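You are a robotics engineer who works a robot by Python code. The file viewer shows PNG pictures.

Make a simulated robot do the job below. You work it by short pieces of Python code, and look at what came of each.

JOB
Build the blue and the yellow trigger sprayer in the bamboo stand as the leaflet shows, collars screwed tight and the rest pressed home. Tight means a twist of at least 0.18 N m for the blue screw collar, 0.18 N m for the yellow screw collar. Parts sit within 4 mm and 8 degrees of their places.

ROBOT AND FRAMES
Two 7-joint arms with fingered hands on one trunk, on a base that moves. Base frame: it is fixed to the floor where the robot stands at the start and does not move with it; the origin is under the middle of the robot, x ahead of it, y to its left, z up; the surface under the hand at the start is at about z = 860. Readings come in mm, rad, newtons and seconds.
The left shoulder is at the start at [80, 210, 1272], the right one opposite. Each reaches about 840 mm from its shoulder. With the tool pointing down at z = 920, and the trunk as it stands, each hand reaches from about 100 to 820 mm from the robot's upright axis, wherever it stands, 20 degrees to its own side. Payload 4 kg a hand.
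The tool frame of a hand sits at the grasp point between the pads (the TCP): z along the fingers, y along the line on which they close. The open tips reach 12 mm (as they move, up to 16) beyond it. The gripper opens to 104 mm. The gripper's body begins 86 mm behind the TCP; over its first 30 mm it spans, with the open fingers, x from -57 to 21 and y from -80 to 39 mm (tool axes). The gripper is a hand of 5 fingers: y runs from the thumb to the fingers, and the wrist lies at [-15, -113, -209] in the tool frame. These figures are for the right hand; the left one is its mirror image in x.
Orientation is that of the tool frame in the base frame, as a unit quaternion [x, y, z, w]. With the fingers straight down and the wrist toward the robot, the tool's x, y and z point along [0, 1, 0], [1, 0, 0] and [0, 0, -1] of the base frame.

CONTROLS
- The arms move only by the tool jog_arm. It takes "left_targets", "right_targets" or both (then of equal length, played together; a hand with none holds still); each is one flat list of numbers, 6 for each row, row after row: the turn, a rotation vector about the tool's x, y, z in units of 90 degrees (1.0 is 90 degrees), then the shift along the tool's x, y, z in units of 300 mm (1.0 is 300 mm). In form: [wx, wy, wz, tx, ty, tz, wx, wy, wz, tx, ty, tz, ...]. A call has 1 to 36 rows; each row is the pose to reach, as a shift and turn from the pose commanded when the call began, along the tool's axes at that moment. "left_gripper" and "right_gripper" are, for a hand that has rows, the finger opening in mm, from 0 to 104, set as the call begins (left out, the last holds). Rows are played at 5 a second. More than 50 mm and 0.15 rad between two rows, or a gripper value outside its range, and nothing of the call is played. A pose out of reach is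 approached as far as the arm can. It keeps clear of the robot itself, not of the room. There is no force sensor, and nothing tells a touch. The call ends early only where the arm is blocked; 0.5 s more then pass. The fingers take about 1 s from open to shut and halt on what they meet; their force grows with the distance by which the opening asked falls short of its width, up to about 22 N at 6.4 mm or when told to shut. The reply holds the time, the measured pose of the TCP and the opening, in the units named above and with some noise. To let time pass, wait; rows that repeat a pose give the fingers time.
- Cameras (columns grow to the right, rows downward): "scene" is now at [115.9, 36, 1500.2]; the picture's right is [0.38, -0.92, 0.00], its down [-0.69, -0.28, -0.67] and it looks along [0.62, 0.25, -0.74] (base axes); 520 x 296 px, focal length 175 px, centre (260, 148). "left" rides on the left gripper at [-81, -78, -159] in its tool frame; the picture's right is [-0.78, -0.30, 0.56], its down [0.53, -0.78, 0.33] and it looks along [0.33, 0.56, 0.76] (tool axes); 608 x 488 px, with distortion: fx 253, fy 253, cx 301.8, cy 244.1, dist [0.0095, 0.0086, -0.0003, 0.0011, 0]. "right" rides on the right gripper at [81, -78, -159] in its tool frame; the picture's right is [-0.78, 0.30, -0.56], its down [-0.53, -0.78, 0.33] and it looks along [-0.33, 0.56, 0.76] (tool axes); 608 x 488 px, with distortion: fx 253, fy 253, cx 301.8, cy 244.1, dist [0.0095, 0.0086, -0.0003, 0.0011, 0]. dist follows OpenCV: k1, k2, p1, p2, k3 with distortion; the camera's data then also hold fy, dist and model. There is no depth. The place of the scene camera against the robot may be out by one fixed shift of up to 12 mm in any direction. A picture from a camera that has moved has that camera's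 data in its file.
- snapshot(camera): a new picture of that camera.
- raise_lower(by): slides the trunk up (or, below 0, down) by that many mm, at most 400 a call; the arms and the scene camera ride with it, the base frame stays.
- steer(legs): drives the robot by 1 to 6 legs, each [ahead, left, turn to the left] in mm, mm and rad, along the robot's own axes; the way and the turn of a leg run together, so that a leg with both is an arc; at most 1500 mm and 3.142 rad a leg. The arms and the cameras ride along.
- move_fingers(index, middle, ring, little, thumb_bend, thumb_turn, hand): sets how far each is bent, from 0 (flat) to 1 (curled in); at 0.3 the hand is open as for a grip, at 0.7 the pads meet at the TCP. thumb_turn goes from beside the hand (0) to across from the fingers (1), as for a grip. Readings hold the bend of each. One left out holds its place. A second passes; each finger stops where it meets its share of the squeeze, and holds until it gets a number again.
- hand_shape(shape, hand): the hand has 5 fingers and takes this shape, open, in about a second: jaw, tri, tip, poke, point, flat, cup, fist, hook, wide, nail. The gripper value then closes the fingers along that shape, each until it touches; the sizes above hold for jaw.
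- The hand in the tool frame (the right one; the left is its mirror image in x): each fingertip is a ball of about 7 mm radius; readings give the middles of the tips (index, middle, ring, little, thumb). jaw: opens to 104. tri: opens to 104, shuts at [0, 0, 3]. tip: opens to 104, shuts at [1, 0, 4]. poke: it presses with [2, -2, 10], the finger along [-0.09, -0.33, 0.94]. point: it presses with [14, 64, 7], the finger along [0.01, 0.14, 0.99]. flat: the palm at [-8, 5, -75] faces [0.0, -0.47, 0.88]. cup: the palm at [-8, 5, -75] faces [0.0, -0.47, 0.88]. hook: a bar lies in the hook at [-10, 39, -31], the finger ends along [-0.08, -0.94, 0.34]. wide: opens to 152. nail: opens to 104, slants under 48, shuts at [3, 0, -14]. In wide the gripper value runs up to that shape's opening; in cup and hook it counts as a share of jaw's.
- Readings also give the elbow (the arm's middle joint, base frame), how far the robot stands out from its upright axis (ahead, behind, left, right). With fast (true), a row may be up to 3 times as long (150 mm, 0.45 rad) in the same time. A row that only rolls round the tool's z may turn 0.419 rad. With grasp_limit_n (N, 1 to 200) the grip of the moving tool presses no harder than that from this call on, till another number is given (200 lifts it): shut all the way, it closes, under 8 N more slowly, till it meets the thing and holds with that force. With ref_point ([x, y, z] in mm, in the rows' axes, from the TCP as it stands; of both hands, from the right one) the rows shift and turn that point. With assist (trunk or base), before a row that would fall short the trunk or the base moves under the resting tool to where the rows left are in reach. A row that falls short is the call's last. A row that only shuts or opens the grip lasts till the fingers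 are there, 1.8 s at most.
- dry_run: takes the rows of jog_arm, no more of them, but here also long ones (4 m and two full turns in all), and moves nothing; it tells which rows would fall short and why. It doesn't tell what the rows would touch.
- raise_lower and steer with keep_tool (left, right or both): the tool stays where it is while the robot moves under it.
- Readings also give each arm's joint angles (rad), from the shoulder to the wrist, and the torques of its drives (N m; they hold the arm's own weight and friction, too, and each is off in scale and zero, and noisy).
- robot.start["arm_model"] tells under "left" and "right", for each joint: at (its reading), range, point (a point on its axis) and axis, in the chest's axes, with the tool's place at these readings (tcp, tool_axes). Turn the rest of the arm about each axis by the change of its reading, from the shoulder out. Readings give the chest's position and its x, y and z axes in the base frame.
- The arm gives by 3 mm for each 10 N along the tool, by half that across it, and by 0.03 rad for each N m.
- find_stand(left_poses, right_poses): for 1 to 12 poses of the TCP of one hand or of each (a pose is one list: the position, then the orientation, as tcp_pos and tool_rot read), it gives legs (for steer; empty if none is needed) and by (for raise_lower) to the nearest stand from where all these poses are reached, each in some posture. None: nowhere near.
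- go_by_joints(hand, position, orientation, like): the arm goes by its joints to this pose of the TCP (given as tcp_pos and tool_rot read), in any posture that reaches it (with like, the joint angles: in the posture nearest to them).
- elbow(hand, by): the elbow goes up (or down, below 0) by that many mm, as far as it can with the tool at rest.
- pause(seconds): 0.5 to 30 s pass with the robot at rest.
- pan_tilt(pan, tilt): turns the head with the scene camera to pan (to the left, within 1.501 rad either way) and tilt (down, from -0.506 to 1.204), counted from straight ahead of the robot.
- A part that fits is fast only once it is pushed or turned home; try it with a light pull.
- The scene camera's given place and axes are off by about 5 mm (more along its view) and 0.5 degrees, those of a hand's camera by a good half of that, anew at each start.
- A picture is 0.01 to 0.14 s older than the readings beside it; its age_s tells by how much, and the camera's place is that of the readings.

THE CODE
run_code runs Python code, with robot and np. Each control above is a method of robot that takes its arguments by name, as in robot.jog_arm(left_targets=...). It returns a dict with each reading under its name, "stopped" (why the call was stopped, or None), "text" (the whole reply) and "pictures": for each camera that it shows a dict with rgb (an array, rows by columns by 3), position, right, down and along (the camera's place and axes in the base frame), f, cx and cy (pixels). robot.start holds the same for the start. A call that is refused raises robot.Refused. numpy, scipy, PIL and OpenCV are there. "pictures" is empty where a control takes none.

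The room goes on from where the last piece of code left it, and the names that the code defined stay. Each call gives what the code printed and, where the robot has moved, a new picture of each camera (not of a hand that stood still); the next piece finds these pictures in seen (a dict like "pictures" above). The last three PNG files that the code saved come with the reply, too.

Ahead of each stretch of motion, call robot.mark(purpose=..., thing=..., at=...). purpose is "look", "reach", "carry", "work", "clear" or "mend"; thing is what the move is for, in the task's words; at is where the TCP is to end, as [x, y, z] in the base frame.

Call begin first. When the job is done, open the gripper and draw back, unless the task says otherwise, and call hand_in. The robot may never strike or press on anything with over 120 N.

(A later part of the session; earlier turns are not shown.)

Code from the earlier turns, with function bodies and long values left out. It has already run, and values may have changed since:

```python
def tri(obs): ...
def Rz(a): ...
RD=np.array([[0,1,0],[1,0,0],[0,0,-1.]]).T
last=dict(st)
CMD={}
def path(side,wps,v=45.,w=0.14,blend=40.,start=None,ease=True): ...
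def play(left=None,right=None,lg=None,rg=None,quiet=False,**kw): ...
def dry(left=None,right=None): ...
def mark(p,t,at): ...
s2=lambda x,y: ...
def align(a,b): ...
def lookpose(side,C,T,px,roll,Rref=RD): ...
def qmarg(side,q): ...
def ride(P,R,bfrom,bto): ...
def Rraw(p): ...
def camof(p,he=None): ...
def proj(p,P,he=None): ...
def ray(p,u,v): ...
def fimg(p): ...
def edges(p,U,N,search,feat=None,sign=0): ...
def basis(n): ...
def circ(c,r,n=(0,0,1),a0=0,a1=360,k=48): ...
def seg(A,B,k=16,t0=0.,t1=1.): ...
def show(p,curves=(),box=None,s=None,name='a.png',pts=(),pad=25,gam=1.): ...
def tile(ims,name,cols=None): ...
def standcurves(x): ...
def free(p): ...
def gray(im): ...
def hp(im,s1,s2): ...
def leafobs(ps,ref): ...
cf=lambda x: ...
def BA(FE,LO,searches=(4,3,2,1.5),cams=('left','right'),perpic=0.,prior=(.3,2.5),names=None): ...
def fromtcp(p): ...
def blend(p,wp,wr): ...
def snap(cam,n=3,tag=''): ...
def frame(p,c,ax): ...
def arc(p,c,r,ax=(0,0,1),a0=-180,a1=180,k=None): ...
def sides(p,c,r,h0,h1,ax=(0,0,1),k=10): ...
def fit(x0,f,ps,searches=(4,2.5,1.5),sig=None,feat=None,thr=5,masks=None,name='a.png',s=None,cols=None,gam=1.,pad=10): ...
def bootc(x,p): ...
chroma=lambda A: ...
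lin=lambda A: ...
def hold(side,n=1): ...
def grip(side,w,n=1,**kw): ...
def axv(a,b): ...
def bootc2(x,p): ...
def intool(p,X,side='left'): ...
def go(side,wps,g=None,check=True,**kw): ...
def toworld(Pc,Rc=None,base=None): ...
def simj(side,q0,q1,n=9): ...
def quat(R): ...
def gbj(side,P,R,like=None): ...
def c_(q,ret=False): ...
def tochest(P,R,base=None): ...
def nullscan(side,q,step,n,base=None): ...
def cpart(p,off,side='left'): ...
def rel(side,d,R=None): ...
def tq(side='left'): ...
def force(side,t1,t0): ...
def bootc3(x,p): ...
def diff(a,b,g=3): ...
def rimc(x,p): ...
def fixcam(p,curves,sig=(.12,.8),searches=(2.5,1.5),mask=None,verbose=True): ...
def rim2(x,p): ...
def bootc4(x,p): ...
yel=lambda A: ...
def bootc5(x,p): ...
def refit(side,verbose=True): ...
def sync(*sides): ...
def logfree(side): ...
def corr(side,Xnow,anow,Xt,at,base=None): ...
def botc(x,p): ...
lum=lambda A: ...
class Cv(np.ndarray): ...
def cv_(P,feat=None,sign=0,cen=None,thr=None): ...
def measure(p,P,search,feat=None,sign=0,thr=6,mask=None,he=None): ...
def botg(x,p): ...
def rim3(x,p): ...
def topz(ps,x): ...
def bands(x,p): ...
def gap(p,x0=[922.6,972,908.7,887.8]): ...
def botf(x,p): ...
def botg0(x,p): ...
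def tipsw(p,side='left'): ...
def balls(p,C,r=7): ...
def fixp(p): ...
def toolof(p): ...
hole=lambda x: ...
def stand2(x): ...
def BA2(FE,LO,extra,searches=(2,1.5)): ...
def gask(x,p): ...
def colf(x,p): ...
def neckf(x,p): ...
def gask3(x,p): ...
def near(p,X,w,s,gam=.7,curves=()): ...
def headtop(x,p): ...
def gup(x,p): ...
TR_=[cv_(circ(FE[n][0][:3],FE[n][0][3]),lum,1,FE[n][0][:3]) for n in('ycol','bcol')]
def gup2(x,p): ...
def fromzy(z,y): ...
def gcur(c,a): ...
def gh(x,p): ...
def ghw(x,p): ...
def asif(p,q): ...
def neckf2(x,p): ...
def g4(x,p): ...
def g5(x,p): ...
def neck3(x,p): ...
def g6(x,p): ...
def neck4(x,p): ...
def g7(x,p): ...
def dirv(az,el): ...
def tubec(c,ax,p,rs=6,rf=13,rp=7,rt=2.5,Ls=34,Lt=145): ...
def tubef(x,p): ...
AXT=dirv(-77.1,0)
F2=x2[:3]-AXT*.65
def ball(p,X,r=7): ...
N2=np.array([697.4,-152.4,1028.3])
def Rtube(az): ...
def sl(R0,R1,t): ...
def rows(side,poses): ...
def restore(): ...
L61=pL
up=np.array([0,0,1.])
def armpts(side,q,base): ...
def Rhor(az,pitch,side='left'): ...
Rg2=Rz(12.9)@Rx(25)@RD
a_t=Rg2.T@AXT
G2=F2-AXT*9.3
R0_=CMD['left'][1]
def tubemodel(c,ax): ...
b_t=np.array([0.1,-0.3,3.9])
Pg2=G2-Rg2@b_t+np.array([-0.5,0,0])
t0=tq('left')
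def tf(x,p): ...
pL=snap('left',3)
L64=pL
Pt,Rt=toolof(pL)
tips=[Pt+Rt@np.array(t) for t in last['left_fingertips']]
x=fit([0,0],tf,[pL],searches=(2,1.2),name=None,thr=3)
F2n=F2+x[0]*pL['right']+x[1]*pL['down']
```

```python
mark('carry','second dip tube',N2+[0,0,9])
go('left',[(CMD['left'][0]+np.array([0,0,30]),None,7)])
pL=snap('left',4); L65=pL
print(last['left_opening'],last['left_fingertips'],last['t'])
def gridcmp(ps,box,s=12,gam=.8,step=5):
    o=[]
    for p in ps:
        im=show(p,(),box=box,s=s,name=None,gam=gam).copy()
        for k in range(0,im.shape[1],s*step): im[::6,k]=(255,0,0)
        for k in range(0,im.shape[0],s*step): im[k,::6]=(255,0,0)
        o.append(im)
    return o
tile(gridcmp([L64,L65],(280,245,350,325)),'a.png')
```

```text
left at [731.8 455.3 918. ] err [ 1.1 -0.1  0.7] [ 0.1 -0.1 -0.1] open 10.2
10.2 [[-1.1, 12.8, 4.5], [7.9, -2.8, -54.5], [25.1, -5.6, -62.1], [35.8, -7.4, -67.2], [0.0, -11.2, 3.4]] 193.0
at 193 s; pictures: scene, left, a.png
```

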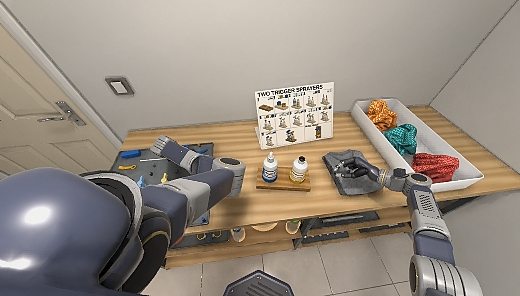

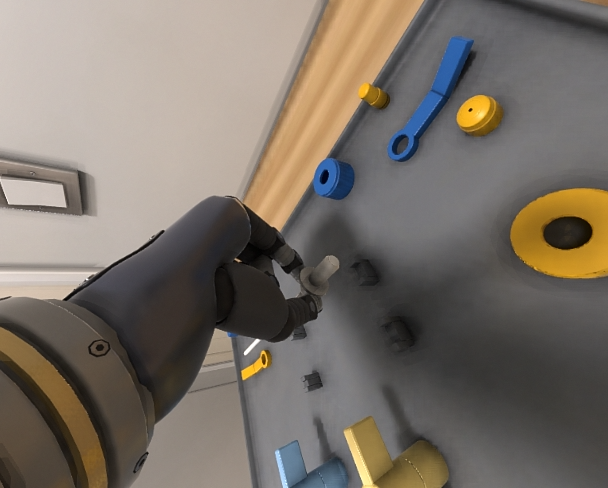

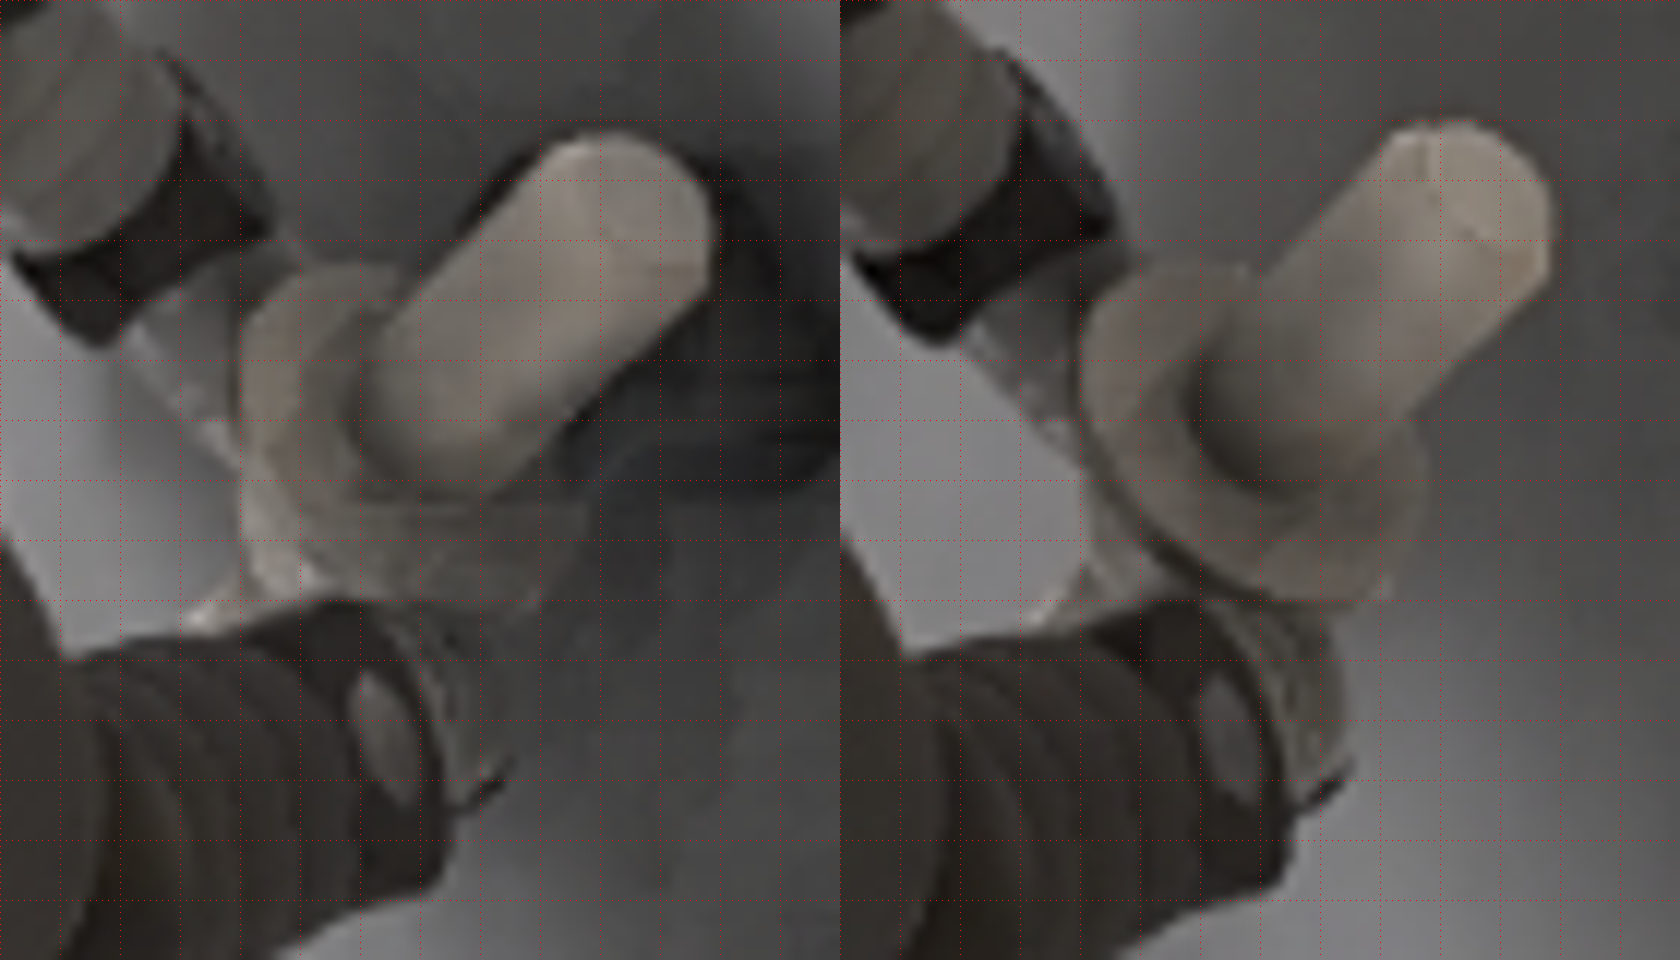

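```python
Rv2=Rhor(-65,25); b_t=np.array([0,0.8,4.0])
Ptop=N2+[0,0,147-11.3+22]-Rv2@b_t; Pbot=N2+[0,0,9]-Rv2@b_t
R0_=CMD['left'][1]
wps=[(np.array([735,420,1030.]),sl(R0_,Rv2,.2)),(np.array([745,200,1180.]),sl(R0_,Rv2,.6)),(np.array([745,-30,1205.]),sl(R0_,Rv2,.92)),(Ptop,Rv2,30)]
pp=path('left',wps,v=42,w=0.12)
for P,R in pp: print(P,P+R@(b_t-136*a_t))
r=dry(left=pp+[((Ptop+Pbot)/2,Rv2),(Pbot,Rv2)])
if 'every row is in reach' in r['text']:
    play(left=pp); logfree('left')
    pL=snap('left',4); pR=snap('right',4); ps=snap('scene',3); L66=pL; R49=pR
    print(last['left_opening'],last['left_joint angles'])
    Pt,Rt=toolof(pL)
    Fh=Pt+Rt@(b_t+11.3*a_t); ah=Rt@a_t
    cs=tubemodel(Fh,ah)+[circ(N2,7.4),circ(N2,14)]
    tile([near(pL,Fh-70*ah,90,5,curves=cs),near(pR,Fh-110*ah,75,6,curves=cs)],'a.png')
    tile(gridcmp([L65,L66],(280,245,350,325)),'b.png')
```

```text
[731.5 449.4 936.3] [700.9 583.2 925.4]
[732.9 437.4 974.4] [701.5 569.1 949.1]
[ 734.3  423.4 1011. ] [702.6 551.5 971.5]
[ 735.8  400.6 1041. ] [704.2 524.  988.6]
[ 737.3  369.2 1064.6] [ 706.3  487.1 1000.5]
[ 738.8  336.2 1087.1] [ 708.8  447.6 1011.8]
[ 740.3  303.2 1109.6] [ 711.7  407.1 1023.8]
[ 741.8  270.3 1132.1] [ 715.   365.7 1036.5]
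[ 743.3  237.3 1154.6] [ 718.6  323.6 1050.1]
[ 744.5  202.8 1173.1] [ 722.3  279.2 1060.6]
[ 745.   165.4 1183.5] [ 725.4  231.9 1064.5]
[ 745.   125.8 1188.1] [ 728.3  182.2 1063.5]
[ 745.    86.1 1192.4] [ 731.5  131.9 1063.2]
[ 745.    46.3 1196.7] [ 734.8   81.3 1063.9]
[ 744.9    6.8 1200.9] [ 738.2   30.6 1065.4]
[ 741.5  -28.7 1202.7] [ 738.3  -15.5 1065.7]
[ 733.3  -58.1 1200.9] [ 731.3  -48.5 1063.5]
[ 722.4  -84.2 1197.1] [ 721.6  -78.2 1059.5]
[ 711.5 -110.3 1193.4] [ 711.9 -107.9 1055.6]
[ 700.6 -136.4 1189.6] [ 702.2 -137.6 1051.9]
[ 695.1 -149.5 1187.7] [ 697.4 -152.4 1050. ]
every row is in reach
left fingertips at the last pose, as now bent (base frame): [[709.0, -148.0, 1038.0], [670.0, -104.0, 1055.0], [662.0, -92.0, 1043.0], [657.0, -84.0, 1035.0], [686.0, -157.0, 1038.0]]
left at [ 694.  -148.5 1188.8] err [-1.1  1.   1.1] [ 0.2 -0.1 -0. ] open 8.5
8.5 [-0.223, 0.286, -0.148, 1.977, -0.22, -1.056, 1.518]
at 201 s; pictures: scene, left, a.png, b.png
```

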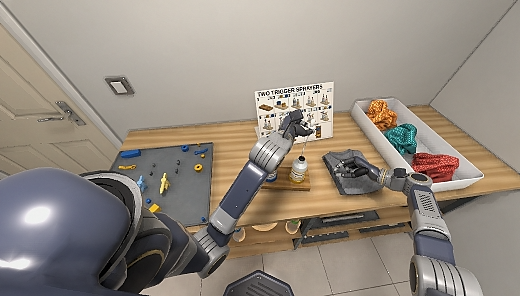

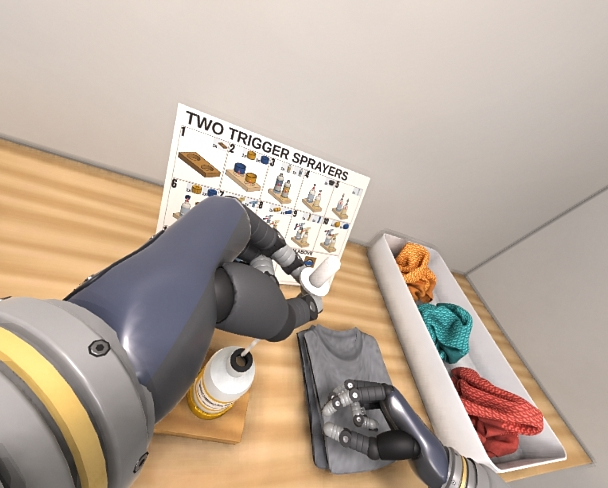

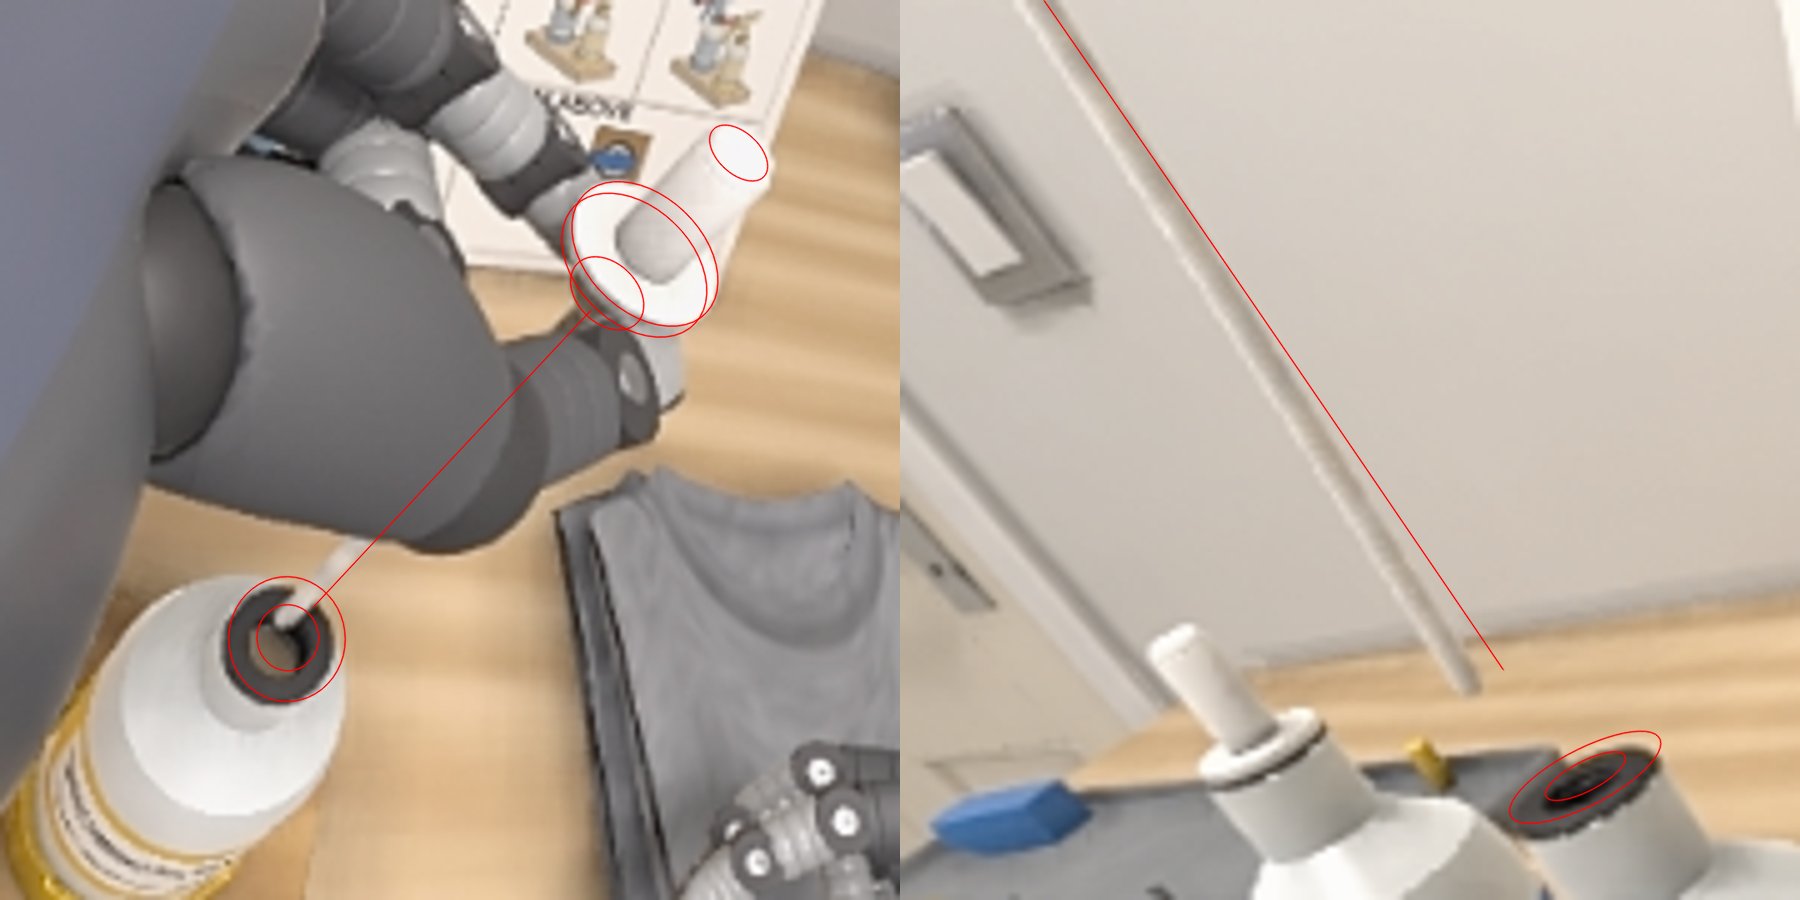

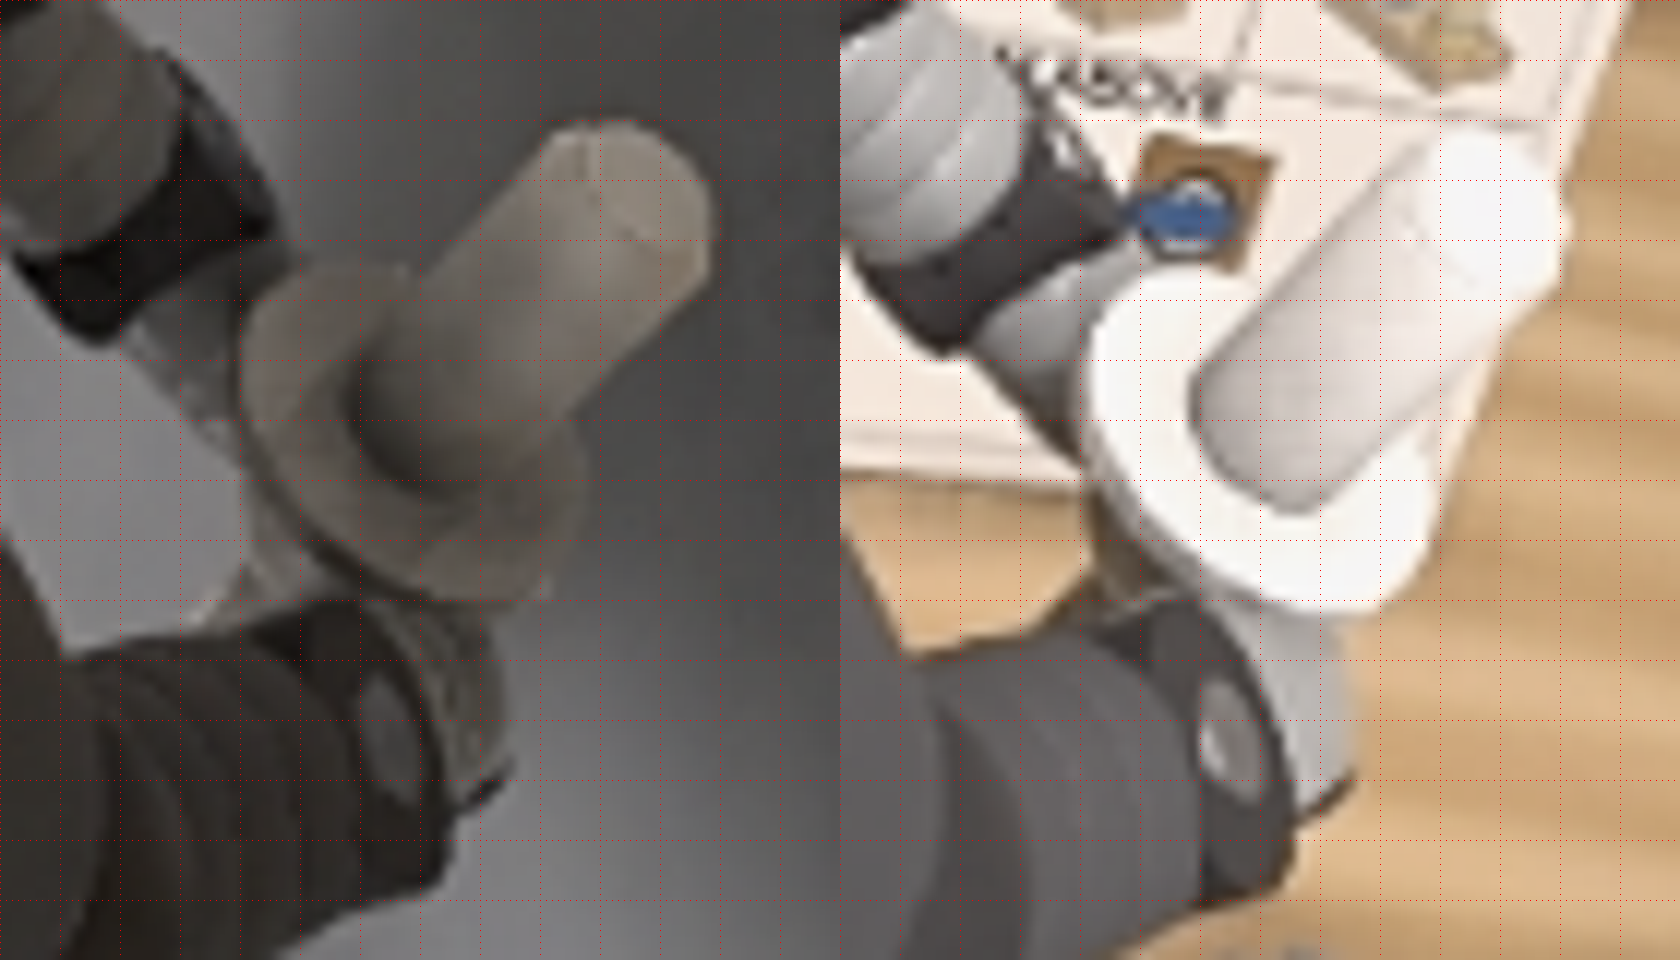

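```python
def unz(p,X,w,s,uz,vz):
    u=proj(p,X)[0]; o=(u-w).astype(int)
    return (p,o[0]+(uz+.5)/s-.5,o[1]+(vz+.5)/s-.5)
A=(pL,Fh-70*ah,90,5); B=(pR,Fh-110*ah,75,6)
tip_,e=tri([unz(*A,284,620),unz(*B,570,688)]); print('tip',tip_,e)
hole,e=tri([unz(*A,279,646),unz(*B,686,783)]); print('hole',hole,e)
print('axis',(Fh-tip_)/np.linalg.norm(Fh-tip_),np.linalg.norm(Fh-tip_),Fh)
```

```text
tip [ 692.1 -145.9 1049. ] [0.0, 0.0]
hole [ 696.3 -151.6 1026.6] [0.8, 0.8]
axis [ 0. -0.  1.] 148.321056333562 [ 695.9 -151.8 1197.1]
at 201 s; pictures: none, as the robot has not moved
```

```python
axn=(Fh-tip_)/np.linalg.norm(Fh-tip_)
Pq,Rq=toolof(pL)
P1,R1=corr('left',Fh,axn,[hole[0]+.3,hole[1]-.2,1188],up,base=((Pq+CMD['left'][0])/2,CMD['left'][1]))
P2=P1+[0,0,1160-1188]; P3=P1+[0,0,1050-1188]
print(P1,P3)
t0=tq('left')
go('left',[(P1,R1,5),(P2,R1,12)],blend=0)
pL=snap('left',3); pR=snap('right',3)
print(last['left_opening'])
tile([near(pL,N2+[0,0,40],70,6),near(pR,N2+[0,0,20],70,6)],'a.png')
```

```text
[ 695.3 -149.4 1178.5] [ 695.3 -149.4 1040.5]
left at [ 694.9 -149.  1150.6] err [-0.4  0.4  0.1] [-0.  -0.1 -0. ] open 8.4
8.4
at 202 s; pictures: scene, left, a.png
```

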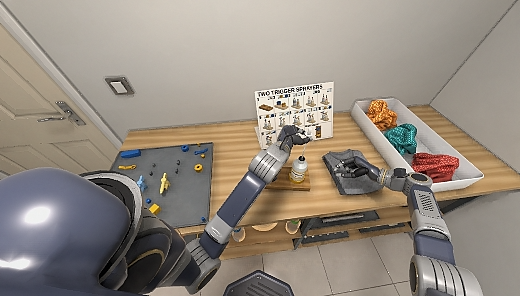

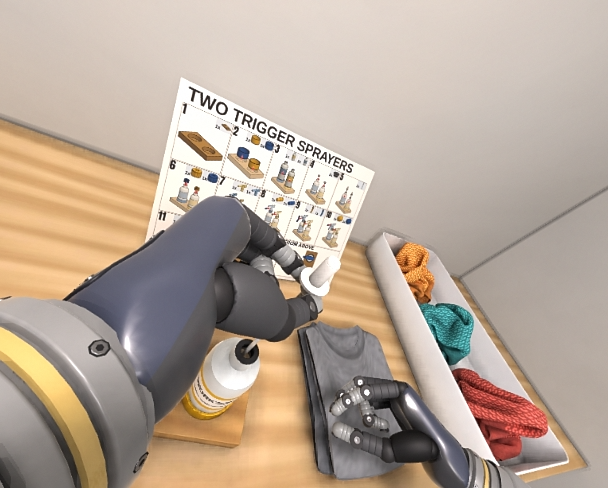

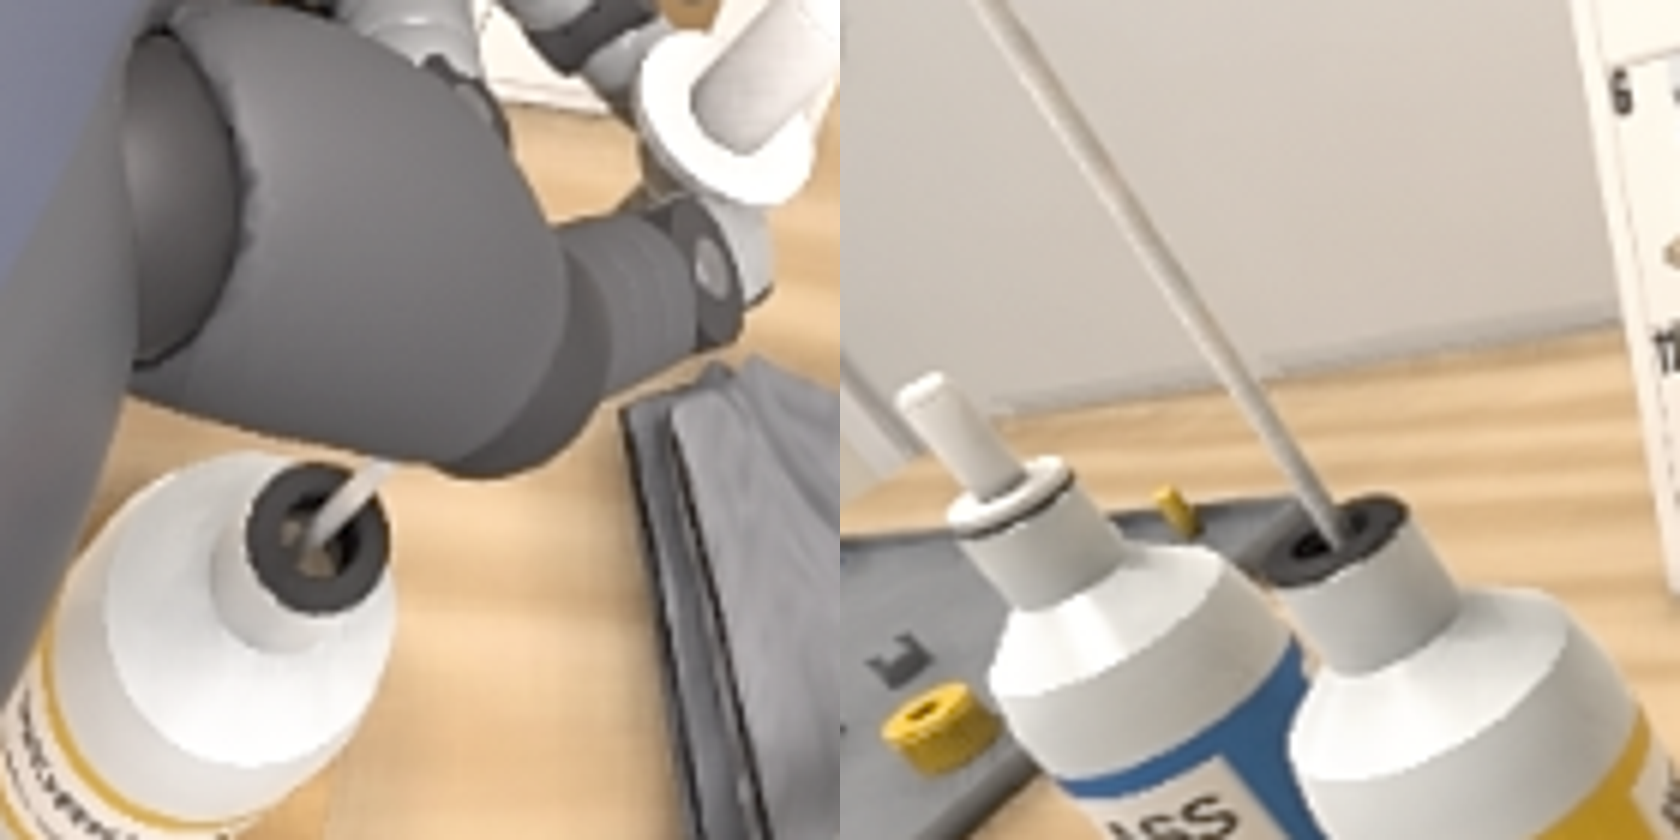

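```python
go('left',[(P3+[0,0,25],R1,30),(P3,R1,10)],blend=0)
pL=snap('left',3); pR=snap('right',3); R50=pR
print(last['left_opening'],last['left_elbow'])
tile([near(pL,N2+[0,0,20],70,6),near(pR,N2+[0,0,20],70,6)],'a.png')
```

```text
left at [ 695.6 -148.9 1039.3] err [ 0.3  0.5 -1.2] [-0.2  0.   0. ] open 8.4
8.4 [266.9, 161.7, 1050.4]
at 204 s; pictures: scene, left, a.png
```

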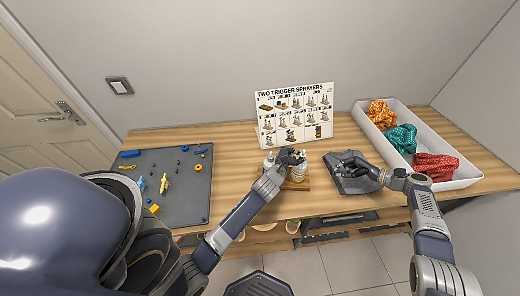

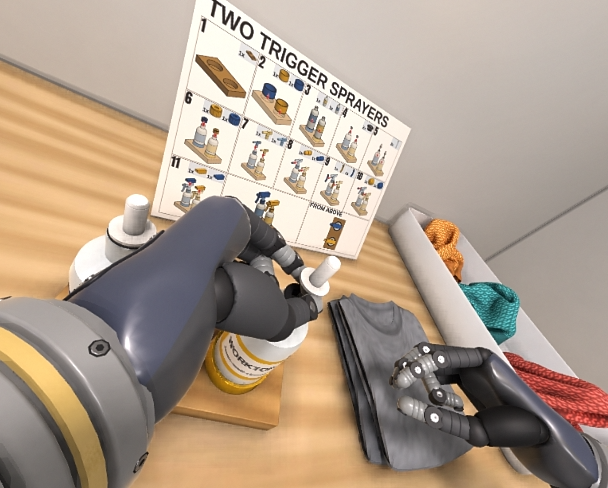

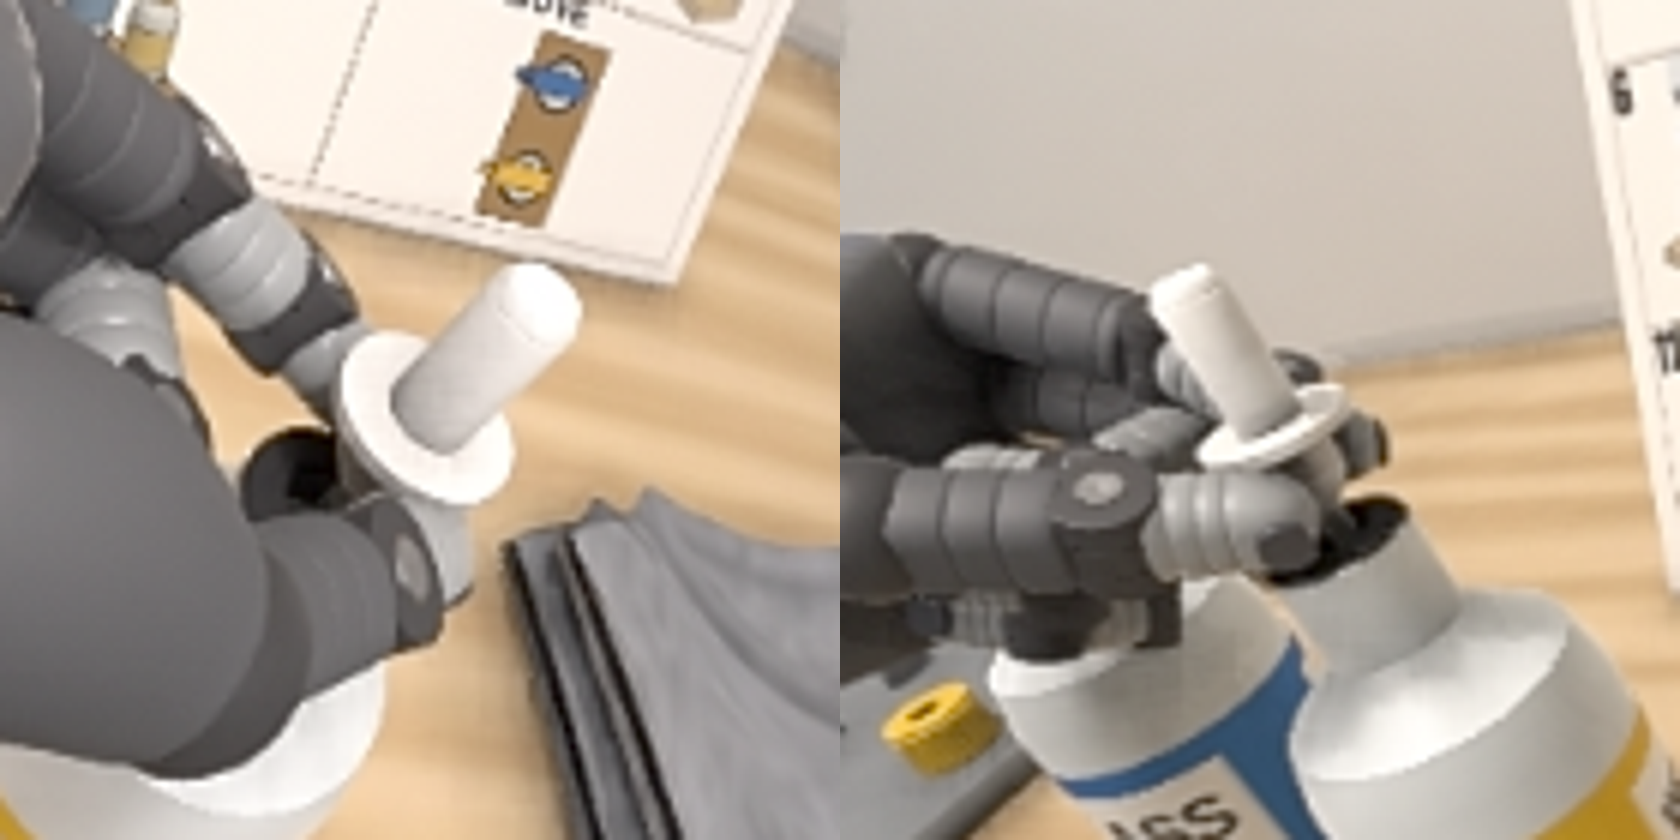

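```python
P_,R_=CMD['left']
play(left=[(P_+[0,0,-1.5],R_),(P_+[0,0,-2.5],R_),(P_+[0,0,-2.5],R_)],lg=44)
pL=snap('left',3); pR=snap('right',3); L67=pL; R51=pR
print(last['left_opening'])
tile([near(pL,N2+[0,0,10],60,7),near(pR,N2+[0,0,10],60,7)],'a.png')
```

```text
left at [ 696.  -149.6 1037. ] err [ 0.7 -0.2 -1. ] [-0.2  0.   0. ] open 33.6
33.6
at 206 s; pictures: scene, left, a.png
```

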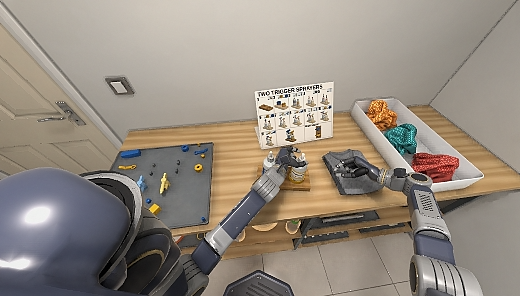

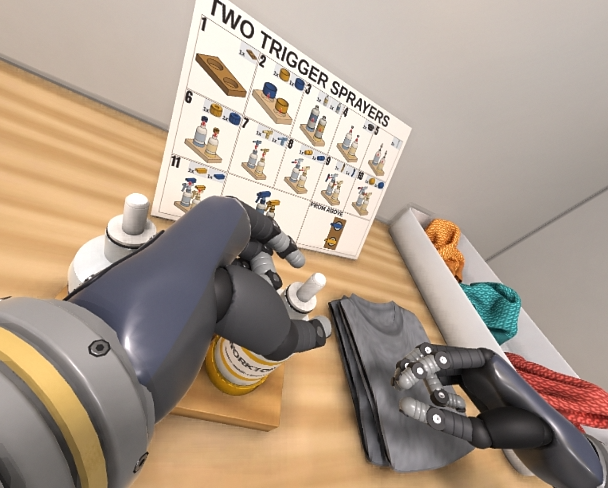

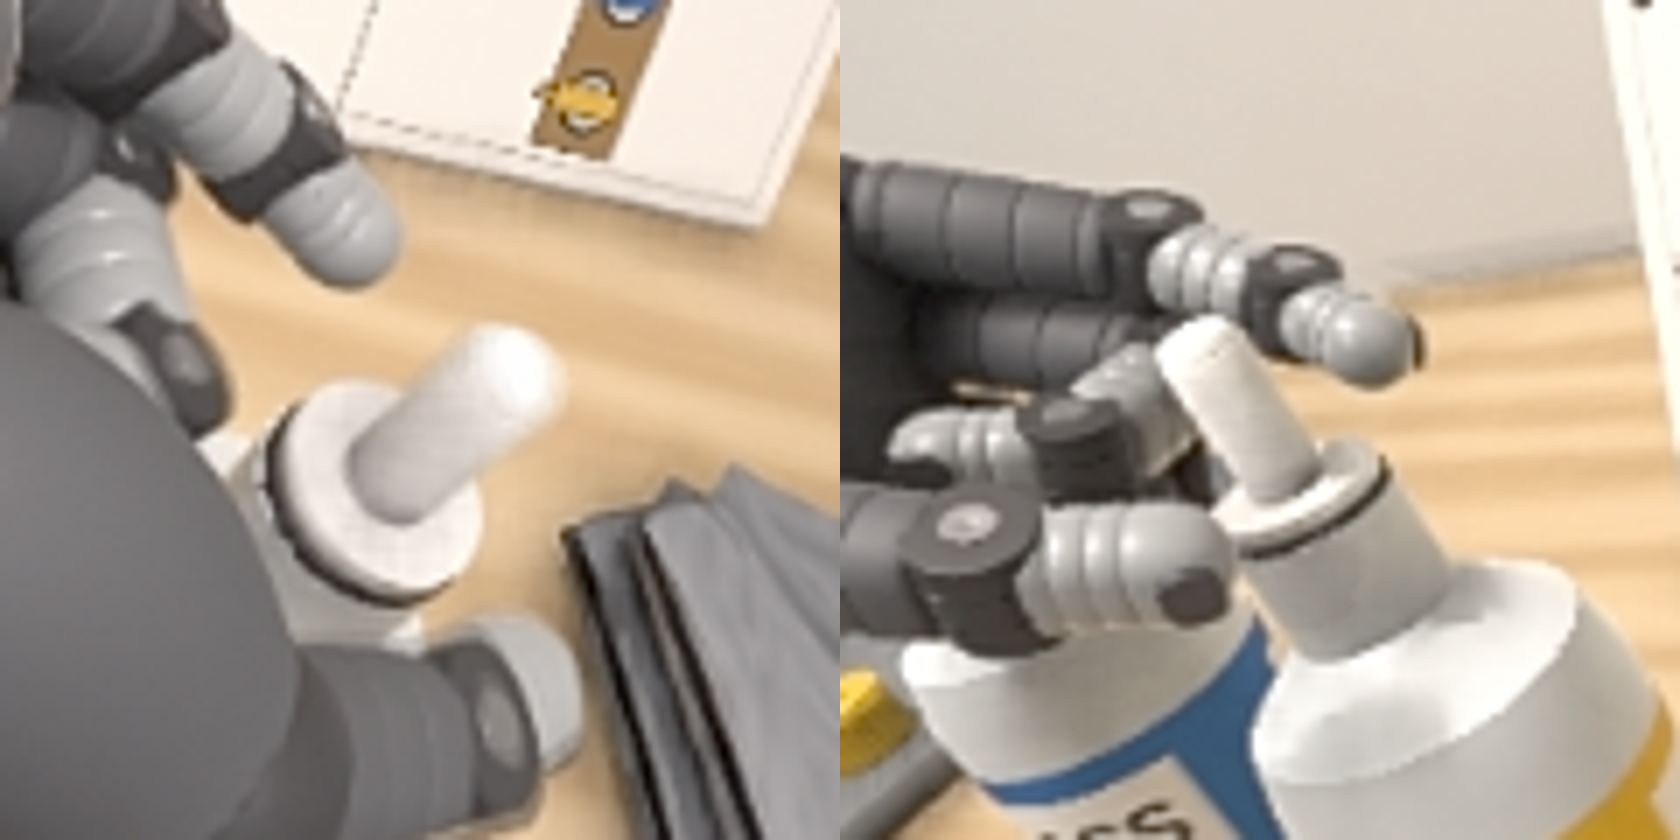

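```python
def stemf(x,p):
    c=np.array(x[:3])
    return [cv_(s_,None,0,c) for s_ in sides(p,c,6,-21,-3,k=12)]+[cv_(arc(p,c,4.7,a0=110,a1=250))]+[cv_(arc(p,c-[0,0,28.7],13.3,a0=-70,a1=70),lum,0)]
S2=fit([697,-152,1057],stemf,[L67,R51],searches=(3,1.5),name='a.png',thr=3)
S1=fit([693,-28,1057],stemf,[L67,R49,L61],searches=(3,1.5),name='b.png',thr=3)
```

```text
fit [ 695.6 -152.7 1055.2] sd [0.2 0.3 0.2] med 0.26 n 72
fit [ 693.1  -27.4 1055. ] sd [0.3 0.1 0.2] med 0.28 n 89
at 206 s; pictures: a.png, b.png
```

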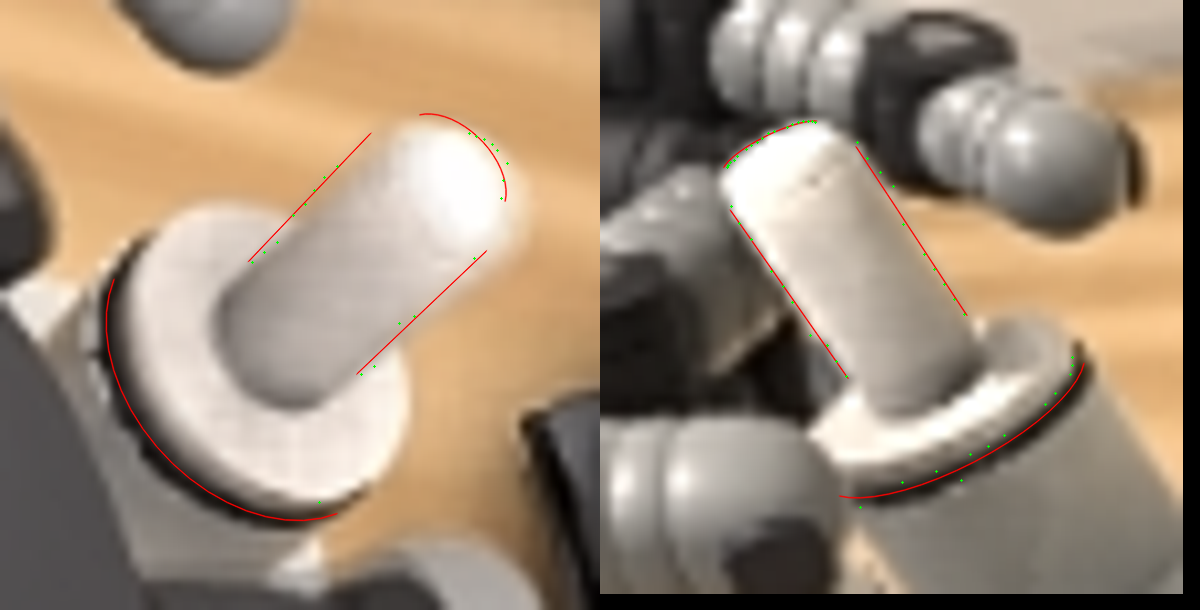

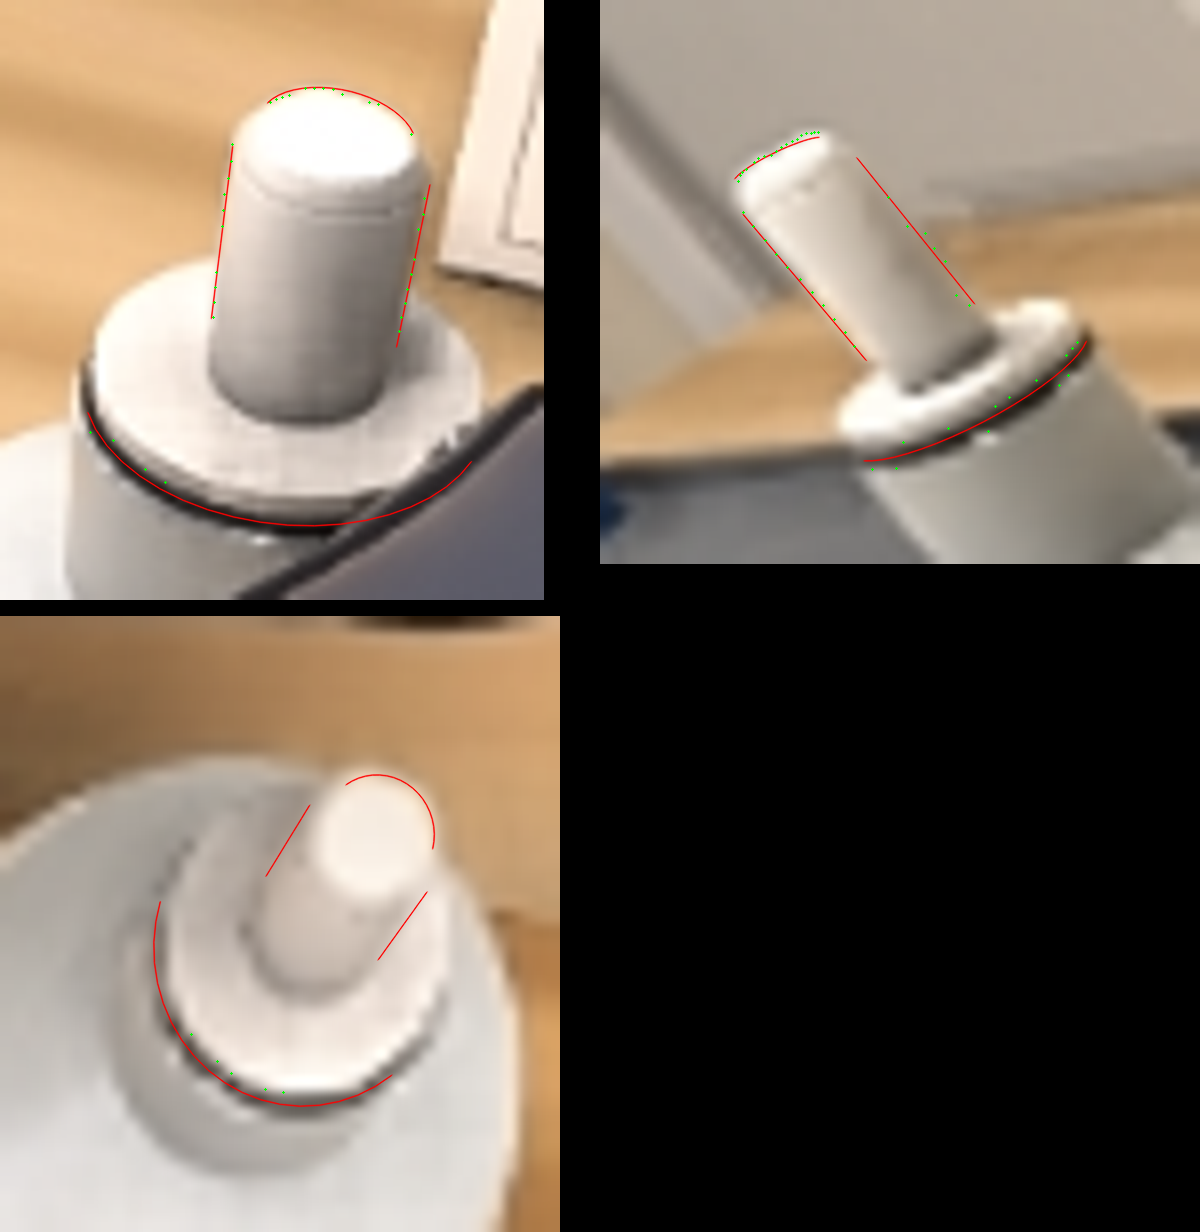

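```python
CB=np.array([830.2,432.6,887.2]); CY=np.array([710,317.2,887.0])
Rc=Rz(25)@RD
Pc=CB+[0,0,-9+4]
PL,RL=CMD['left']
pl=path('left',[(PL+[-6,8,55],RL,20),(np.array([740,120,1110.]),sl(RL,Rc,.45)),(np.array([815,400,985.]),Rc),(Pc+[0,0,42],Rc,30)])
Rp2=Rz(45)@RD; Rp1=Rz(35)@RD
off=np.array([0,2.0,0])
Pp2=np.r_[S2[:2]+[.7,.2],1078]-Rp2@off; Pp1=np.r_[S1[:2],1078]-Rp1@off
PR,RR=CMD['right']
pr=[(PR,RR)]*5+path('right',[(np.array([680,-240,1090.]),sl(RR,Rp2,.55)),(Pp2+[0,0,8],Rp2),(Pp2,Rp2,10)])
print(len(pl),len(pr))
n=max(len(pl),len(pr)); pad=lambda p,n:list(p)+[p[-1]]*(n-len(p))
r=dry(left=pad(pl,n),right=pad(pr,n))
if 'every row is in reach' in r['text'] and 'short' not in r['text']:
    mark('reach','blue screw collar',Pc)
    play(left=pl,right=pr,rg=0,grasp_limit_n=200)
    logfree('left');logfree('right')
    pL=snap('left',3); pR=snap('right',3); L68=pL; R52=pR
    print(last['right_fingertips'],last['left_joint angles'],last['right_joint angles'])
    Pt,Rt=toolof(pR); tips=[Pt+Rt@np.array(t) for t in last['right_fingertips']]
    tile([near(pL,CB,50,8,curves=[TR_[1]]),near(pR,S2,50,8,curves=[circ(S2,4.7),circ(np.r_[(Pt+Rt@off)[:2],1055.2],1)])],'a.png')
```

```text
20 15
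every row is in reach
left fingertips at the last pose, as now bent (base frame): [[857.0, 444.0, 920.0], [823.0, 439.0, 971.0], [813.0, 451.0, 980.0], [808.0, 461.0, 986.0], [803.0, 419.0, 921.0]]
right fingertips at the last pose, as now bent (base frame): [[694.0, -141.0, 1074.0], [708.0, -153.0, 1074.0], [707.0, -176.0, 1133.0], [715.0, -186.0, 1140.0], [687.0, -161.0, 1075.0]]
left at [831.9 432.3 923.7] err [ 1.7 -0.3 -0.5] [-0.1  0.2  0. ] open 42.3
right at [ 694.1 -154.  1076.1] err [-0.8 -0.1 -1.9] [ 0.   0.  -0.2] open 0.1
[[8.0, 1.6, 3.2], [-9.6, -7.9, -2.0], [-24.3, -4.9, -63.4], [-36.9, -5.7, -68.9], [1.0, 10.5, -2.5]] [0.754, 0.815, 0.126, 0.709, -0.003, -0.88, -0.14] [0.175, 1.007, -0.904, 1.23, 0.995, -1.279, -0.353]
at 212 s; pictures: scene, right, left, a.png
```

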